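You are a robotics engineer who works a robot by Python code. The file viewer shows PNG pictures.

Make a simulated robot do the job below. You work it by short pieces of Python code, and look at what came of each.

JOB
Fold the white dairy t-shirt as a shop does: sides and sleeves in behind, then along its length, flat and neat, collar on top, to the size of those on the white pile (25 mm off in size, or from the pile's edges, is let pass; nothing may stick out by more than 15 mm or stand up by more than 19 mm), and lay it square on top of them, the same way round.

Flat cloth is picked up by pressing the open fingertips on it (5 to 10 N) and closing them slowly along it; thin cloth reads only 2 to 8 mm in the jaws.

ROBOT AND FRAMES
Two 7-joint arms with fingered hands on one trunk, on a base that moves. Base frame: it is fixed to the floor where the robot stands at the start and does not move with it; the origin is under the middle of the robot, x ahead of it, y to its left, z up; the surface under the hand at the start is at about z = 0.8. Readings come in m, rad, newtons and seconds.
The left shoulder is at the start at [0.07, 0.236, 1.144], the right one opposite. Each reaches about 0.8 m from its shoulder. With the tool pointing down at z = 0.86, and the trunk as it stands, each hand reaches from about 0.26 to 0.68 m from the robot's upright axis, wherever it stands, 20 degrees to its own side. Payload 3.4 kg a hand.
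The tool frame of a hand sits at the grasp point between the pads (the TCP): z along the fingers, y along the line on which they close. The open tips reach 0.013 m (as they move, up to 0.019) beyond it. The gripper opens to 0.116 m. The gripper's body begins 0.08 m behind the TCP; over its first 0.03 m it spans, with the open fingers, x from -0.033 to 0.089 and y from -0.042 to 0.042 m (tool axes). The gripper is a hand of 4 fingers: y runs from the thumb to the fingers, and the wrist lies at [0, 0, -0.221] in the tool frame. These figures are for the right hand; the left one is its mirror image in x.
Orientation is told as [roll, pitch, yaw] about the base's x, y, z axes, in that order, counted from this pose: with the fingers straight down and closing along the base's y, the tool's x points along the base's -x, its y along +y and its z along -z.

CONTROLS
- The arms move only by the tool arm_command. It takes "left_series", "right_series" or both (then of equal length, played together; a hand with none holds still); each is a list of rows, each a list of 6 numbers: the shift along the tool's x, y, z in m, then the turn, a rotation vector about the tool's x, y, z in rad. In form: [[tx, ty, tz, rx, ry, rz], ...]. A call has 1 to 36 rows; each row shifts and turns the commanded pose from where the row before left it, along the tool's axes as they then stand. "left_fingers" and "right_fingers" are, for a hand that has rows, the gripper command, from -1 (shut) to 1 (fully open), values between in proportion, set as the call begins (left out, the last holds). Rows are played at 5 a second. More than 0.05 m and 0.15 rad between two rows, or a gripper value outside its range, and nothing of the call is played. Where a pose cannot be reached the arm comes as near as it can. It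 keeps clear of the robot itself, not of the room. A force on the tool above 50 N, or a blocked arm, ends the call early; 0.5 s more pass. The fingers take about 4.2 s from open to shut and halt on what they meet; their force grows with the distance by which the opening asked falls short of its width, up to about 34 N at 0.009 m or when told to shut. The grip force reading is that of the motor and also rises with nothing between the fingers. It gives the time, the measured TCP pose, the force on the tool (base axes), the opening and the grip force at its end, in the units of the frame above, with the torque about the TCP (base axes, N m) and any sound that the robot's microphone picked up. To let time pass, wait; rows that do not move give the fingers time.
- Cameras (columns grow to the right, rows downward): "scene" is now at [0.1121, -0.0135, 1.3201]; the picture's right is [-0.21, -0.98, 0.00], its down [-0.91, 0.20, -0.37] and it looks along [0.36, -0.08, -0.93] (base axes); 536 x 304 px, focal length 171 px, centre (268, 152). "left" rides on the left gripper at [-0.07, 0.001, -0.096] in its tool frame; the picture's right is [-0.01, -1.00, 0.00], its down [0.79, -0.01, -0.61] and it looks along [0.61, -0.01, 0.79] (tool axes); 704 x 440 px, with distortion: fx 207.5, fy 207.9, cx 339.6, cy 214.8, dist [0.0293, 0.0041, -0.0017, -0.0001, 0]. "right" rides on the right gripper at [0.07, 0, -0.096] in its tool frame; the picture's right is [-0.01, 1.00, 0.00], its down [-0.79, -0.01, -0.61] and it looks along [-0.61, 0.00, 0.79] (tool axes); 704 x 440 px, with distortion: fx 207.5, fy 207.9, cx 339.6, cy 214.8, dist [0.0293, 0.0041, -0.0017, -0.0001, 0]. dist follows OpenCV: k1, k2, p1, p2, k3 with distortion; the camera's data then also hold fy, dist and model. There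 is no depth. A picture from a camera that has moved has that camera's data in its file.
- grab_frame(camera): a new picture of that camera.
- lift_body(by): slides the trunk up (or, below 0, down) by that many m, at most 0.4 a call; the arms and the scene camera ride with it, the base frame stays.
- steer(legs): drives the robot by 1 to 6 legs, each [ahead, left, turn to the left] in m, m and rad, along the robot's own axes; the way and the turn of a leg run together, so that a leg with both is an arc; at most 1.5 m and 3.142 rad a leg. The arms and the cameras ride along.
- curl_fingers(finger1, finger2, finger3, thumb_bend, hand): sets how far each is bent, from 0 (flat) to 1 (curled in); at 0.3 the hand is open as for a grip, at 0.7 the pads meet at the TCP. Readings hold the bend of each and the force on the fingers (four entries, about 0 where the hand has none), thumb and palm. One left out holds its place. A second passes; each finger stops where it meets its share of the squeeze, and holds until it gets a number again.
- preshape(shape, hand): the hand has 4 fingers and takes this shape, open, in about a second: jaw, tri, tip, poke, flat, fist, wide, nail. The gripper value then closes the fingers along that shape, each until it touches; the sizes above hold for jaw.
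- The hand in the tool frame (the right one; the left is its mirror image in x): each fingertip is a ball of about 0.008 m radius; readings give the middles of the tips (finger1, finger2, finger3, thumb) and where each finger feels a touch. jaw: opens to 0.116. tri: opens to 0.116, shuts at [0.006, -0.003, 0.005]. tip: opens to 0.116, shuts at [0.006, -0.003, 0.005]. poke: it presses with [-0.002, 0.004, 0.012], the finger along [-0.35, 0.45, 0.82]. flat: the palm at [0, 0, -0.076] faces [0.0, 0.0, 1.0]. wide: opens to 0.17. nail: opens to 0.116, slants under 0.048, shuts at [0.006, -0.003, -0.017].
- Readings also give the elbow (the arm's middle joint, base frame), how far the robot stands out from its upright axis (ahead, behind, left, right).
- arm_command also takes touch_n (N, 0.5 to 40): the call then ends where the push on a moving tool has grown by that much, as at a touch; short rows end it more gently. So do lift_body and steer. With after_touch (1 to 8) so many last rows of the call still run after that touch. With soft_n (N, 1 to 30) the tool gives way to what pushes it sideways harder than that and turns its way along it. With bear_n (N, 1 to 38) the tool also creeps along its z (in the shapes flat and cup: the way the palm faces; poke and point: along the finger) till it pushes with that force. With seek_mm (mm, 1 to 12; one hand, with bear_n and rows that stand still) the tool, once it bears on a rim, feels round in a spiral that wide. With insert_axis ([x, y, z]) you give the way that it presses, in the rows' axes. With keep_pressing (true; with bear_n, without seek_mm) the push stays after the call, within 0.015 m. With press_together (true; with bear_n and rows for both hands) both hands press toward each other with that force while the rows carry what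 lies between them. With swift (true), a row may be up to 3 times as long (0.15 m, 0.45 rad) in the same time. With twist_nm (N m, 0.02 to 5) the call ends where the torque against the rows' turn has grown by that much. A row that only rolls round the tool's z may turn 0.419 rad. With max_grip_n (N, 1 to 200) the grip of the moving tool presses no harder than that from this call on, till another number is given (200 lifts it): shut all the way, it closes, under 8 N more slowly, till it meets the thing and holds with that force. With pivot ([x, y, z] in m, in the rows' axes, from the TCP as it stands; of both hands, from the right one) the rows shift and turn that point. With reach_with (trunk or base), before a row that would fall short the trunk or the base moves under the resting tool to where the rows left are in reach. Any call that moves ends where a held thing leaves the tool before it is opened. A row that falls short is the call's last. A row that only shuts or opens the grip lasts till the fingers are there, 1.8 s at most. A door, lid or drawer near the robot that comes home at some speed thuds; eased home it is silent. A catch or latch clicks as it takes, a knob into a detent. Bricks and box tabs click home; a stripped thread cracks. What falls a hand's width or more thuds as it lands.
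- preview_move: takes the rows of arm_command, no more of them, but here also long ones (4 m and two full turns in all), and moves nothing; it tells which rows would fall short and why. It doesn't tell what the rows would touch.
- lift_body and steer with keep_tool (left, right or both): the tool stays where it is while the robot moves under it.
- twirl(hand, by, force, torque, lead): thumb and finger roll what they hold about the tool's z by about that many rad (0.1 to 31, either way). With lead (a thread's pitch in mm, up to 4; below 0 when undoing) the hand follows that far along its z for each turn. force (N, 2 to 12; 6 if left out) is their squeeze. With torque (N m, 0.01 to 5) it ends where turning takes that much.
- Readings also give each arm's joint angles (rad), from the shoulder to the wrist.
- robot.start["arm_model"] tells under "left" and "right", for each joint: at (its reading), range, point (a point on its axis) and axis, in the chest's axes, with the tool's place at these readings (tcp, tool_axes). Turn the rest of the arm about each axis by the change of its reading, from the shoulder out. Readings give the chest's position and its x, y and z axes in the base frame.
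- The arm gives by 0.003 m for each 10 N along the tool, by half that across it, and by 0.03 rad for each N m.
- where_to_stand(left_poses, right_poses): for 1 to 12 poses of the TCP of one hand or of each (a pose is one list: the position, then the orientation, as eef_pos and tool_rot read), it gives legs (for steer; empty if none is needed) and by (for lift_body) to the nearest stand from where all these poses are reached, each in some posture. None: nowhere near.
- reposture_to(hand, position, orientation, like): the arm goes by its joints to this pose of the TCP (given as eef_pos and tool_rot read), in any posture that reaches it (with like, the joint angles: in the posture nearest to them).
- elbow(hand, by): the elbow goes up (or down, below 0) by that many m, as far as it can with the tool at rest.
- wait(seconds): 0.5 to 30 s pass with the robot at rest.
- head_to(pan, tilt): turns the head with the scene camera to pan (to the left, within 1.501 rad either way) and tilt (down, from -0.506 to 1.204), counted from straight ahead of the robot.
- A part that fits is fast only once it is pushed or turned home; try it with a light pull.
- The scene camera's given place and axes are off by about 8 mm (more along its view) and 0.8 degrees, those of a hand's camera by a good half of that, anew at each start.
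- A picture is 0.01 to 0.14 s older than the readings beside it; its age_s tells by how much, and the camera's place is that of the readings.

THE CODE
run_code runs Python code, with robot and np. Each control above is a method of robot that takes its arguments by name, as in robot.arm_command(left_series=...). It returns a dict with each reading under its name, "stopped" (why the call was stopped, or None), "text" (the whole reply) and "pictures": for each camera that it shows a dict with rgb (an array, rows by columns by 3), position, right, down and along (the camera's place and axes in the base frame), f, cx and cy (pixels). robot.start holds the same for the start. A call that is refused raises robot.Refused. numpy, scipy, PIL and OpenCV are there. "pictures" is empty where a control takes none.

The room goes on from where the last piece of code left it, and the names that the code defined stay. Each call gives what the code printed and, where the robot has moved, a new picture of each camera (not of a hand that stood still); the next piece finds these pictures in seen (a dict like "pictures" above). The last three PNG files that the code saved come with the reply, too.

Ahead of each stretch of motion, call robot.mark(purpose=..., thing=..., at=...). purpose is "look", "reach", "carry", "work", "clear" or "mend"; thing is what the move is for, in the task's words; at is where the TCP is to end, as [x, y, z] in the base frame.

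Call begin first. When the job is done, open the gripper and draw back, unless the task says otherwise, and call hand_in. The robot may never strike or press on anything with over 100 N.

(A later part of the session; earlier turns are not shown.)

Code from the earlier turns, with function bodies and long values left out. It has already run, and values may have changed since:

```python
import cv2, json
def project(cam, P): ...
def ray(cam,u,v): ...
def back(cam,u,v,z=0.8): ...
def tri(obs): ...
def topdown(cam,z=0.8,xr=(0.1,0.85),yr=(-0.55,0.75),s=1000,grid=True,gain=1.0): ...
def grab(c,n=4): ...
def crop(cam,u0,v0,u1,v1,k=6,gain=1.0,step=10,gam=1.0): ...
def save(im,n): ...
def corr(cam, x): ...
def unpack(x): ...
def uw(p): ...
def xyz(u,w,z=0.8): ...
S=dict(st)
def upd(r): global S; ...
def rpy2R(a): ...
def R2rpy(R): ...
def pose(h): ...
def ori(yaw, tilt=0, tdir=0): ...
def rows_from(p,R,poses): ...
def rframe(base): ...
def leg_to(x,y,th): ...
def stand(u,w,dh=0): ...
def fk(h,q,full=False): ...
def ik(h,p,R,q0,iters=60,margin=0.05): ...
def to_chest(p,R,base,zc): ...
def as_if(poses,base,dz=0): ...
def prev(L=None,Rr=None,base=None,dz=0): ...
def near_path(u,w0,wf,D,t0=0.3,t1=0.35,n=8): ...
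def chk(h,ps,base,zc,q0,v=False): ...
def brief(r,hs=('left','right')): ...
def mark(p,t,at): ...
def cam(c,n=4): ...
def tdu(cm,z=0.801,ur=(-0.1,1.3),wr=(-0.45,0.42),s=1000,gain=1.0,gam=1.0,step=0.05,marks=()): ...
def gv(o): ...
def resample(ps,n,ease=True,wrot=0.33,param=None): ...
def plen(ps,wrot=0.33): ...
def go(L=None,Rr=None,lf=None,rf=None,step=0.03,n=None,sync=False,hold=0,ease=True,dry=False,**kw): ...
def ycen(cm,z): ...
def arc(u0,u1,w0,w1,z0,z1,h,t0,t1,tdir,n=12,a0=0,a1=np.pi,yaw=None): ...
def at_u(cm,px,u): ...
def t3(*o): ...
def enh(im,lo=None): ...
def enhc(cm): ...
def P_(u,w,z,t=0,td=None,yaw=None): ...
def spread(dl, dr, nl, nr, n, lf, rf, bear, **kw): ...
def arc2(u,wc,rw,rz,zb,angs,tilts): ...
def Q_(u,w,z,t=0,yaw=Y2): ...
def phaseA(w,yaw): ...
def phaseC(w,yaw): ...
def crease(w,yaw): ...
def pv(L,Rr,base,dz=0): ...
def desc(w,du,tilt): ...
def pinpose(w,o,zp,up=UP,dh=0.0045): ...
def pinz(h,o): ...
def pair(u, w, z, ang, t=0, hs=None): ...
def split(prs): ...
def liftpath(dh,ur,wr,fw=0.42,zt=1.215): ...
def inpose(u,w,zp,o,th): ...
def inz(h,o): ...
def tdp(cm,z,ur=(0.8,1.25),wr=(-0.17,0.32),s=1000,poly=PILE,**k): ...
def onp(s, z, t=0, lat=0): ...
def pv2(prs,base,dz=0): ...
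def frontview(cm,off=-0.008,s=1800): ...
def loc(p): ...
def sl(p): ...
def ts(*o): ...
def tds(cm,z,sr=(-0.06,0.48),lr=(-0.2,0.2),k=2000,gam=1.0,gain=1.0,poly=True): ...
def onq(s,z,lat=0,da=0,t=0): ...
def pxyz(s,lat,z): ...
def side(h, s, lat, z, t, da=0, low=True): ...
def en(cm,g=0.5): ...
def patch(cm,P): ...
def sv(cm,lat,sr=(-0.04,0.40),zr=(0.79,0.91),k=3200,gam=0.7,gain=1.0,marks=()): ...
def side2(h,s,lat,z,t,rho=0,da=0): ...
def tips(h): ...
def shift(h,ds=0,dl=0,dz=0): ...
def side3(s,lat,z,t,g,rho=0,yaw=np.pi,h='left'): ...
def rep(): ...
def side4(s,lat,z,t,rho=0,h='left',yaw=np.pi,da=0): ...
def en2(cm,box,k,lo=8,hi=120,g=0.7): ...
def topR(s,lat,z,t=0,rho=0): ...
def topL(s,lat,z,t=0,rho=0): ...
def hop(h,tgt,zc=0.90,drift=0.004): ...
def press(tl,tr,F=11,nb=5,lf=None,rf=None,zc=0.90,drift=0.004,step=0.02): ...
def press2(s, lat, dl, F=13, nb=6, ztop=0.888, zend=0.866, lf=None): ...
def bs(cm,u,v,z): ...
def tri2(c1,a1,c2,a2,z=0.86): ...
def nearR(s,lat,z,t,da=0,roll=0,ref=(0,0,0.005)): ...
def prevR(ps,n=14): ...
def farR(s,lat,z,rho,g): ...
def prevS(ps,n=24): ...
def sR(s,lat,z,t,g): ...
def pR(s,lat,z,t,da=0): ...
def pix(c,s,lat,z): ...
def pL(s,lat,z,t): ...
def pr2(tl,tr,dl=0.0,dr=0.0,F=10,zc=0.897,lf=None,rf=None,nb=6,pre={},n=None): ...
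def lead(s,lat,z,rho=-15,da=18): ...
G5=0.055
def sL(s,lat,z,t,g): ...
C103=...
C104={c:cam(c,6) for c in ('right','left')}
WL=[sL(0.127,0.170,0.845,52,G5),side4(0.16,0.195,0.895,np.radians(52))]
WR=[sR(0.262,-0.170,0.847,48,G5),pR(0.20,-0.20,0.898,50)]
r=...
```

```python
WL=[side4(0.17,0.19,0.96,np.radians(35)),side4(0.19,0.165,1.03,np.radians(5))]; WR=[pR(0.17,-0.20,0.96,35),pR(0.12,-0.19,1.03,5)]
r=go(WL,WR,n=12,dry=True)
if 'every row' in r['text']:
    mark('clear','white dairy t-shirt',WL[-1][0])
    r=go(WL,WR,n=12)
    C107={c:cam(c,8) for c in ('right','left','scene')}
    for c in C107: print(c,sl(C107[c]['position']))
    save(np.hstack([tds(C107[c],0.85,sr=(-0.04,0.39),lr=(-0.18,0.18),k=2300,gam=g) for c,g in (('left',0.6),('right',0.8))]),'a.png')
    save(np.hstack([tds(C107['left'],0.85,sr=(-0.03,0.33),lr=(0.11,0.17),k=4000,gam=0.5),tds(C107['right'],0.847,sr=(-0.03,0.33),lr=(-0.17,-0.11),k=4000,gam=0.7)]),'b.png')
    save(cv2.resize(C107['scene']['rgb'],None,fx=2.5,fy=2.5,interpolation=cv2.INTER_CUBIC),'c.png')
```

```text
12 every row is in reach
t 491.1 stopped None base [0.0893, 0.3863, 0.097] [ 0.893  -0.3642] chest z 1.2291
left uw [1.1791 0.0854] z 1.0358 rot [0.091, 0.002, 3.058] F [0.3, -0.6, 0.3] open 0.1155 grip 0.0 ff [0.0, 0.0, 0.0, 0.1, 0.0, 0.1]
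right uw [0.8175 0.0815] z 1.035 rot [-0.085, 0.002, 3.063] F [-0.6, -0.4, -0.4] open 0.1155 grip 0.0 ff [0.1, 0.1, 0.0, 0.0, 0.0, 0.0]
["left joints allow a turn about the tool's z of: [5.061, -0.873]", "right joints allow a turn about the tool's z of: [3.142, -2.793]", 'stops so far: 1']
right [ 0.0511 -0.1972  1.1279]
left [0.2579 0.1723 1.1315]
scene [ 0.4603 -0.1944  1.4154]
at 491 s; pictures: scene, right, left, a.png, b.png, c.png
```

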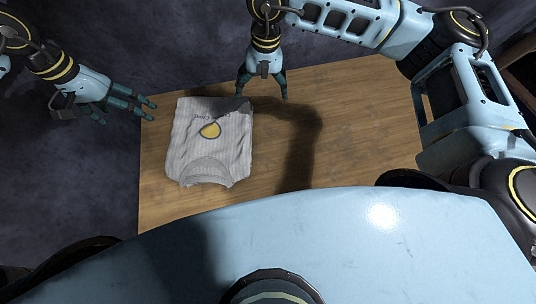

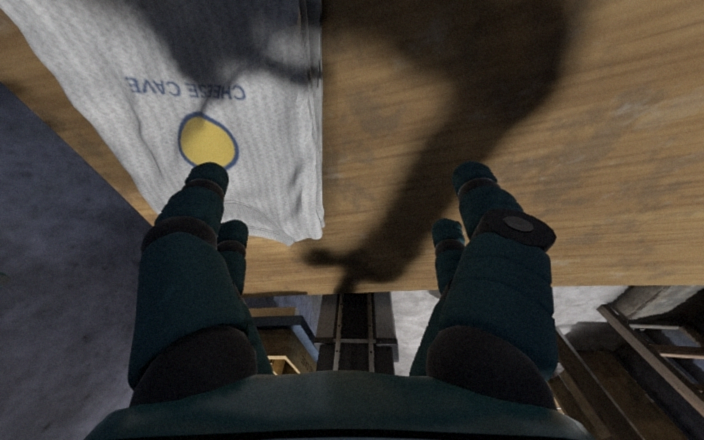

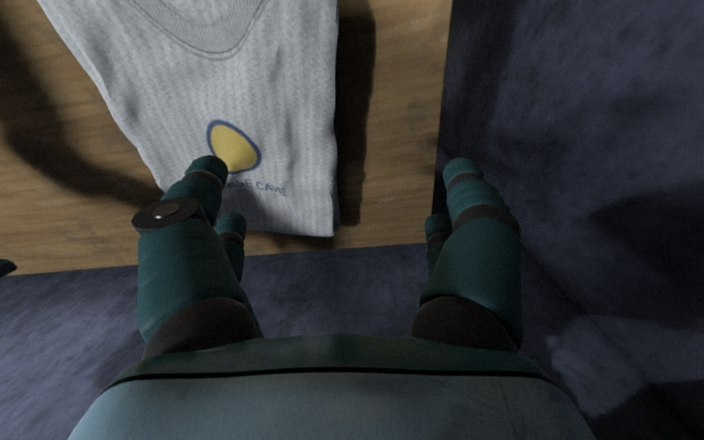

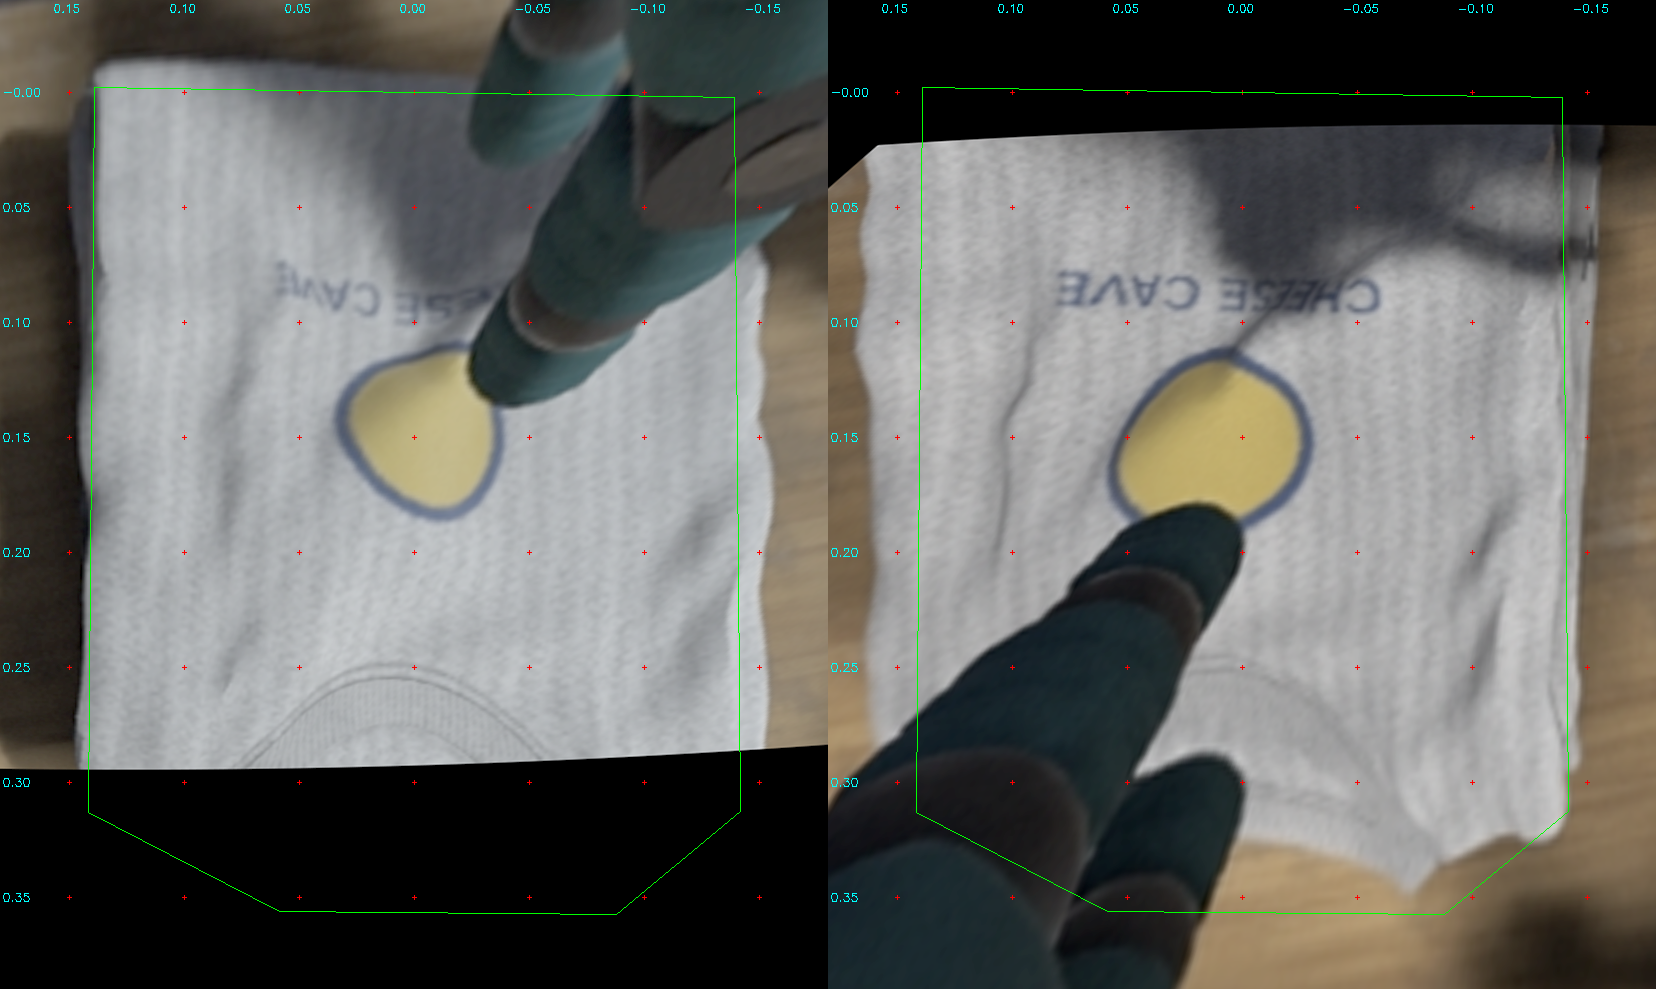

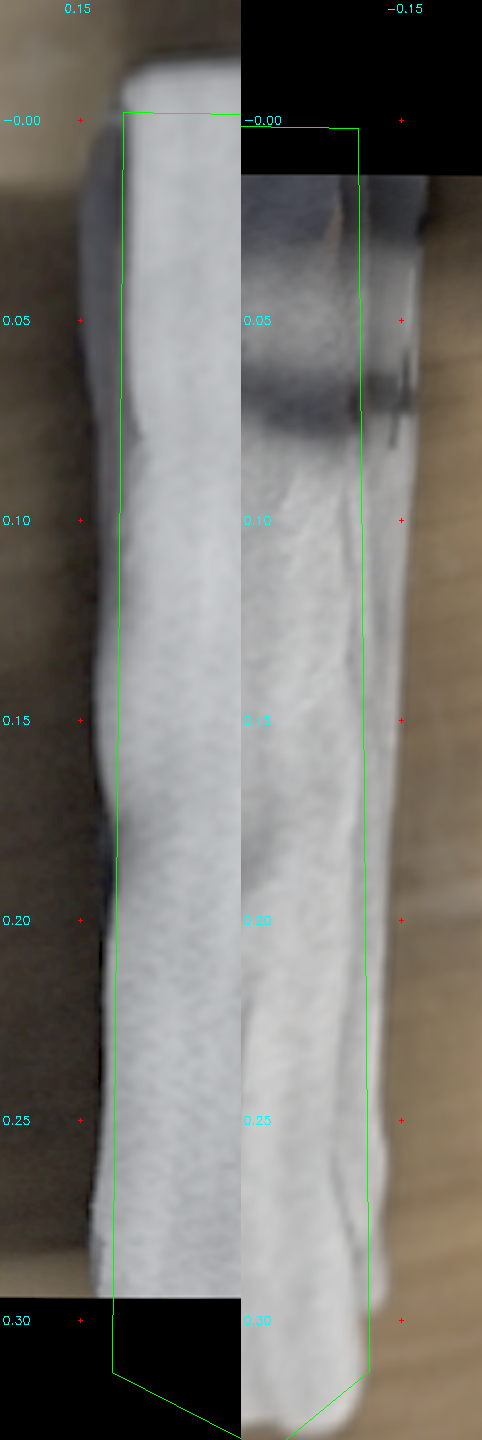

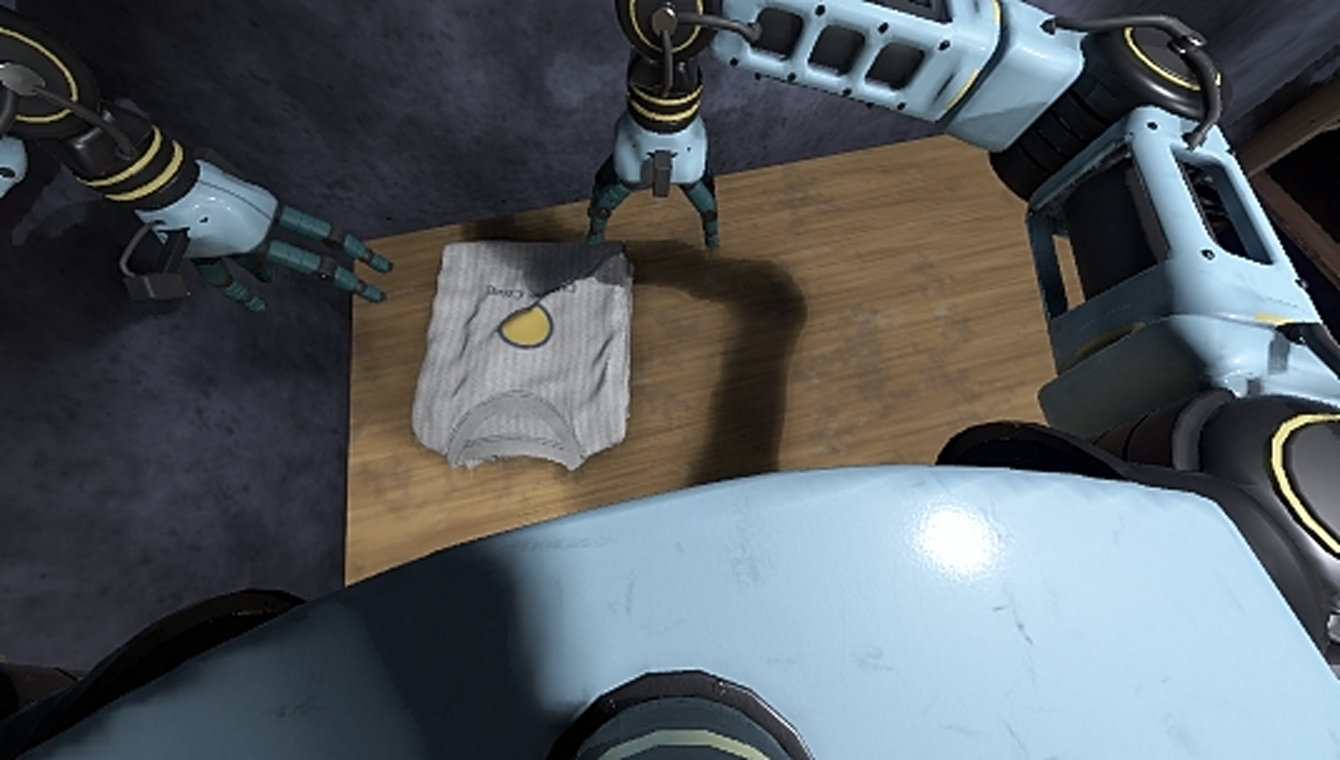

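Request:
hand_in()

```text
Handed in.
```

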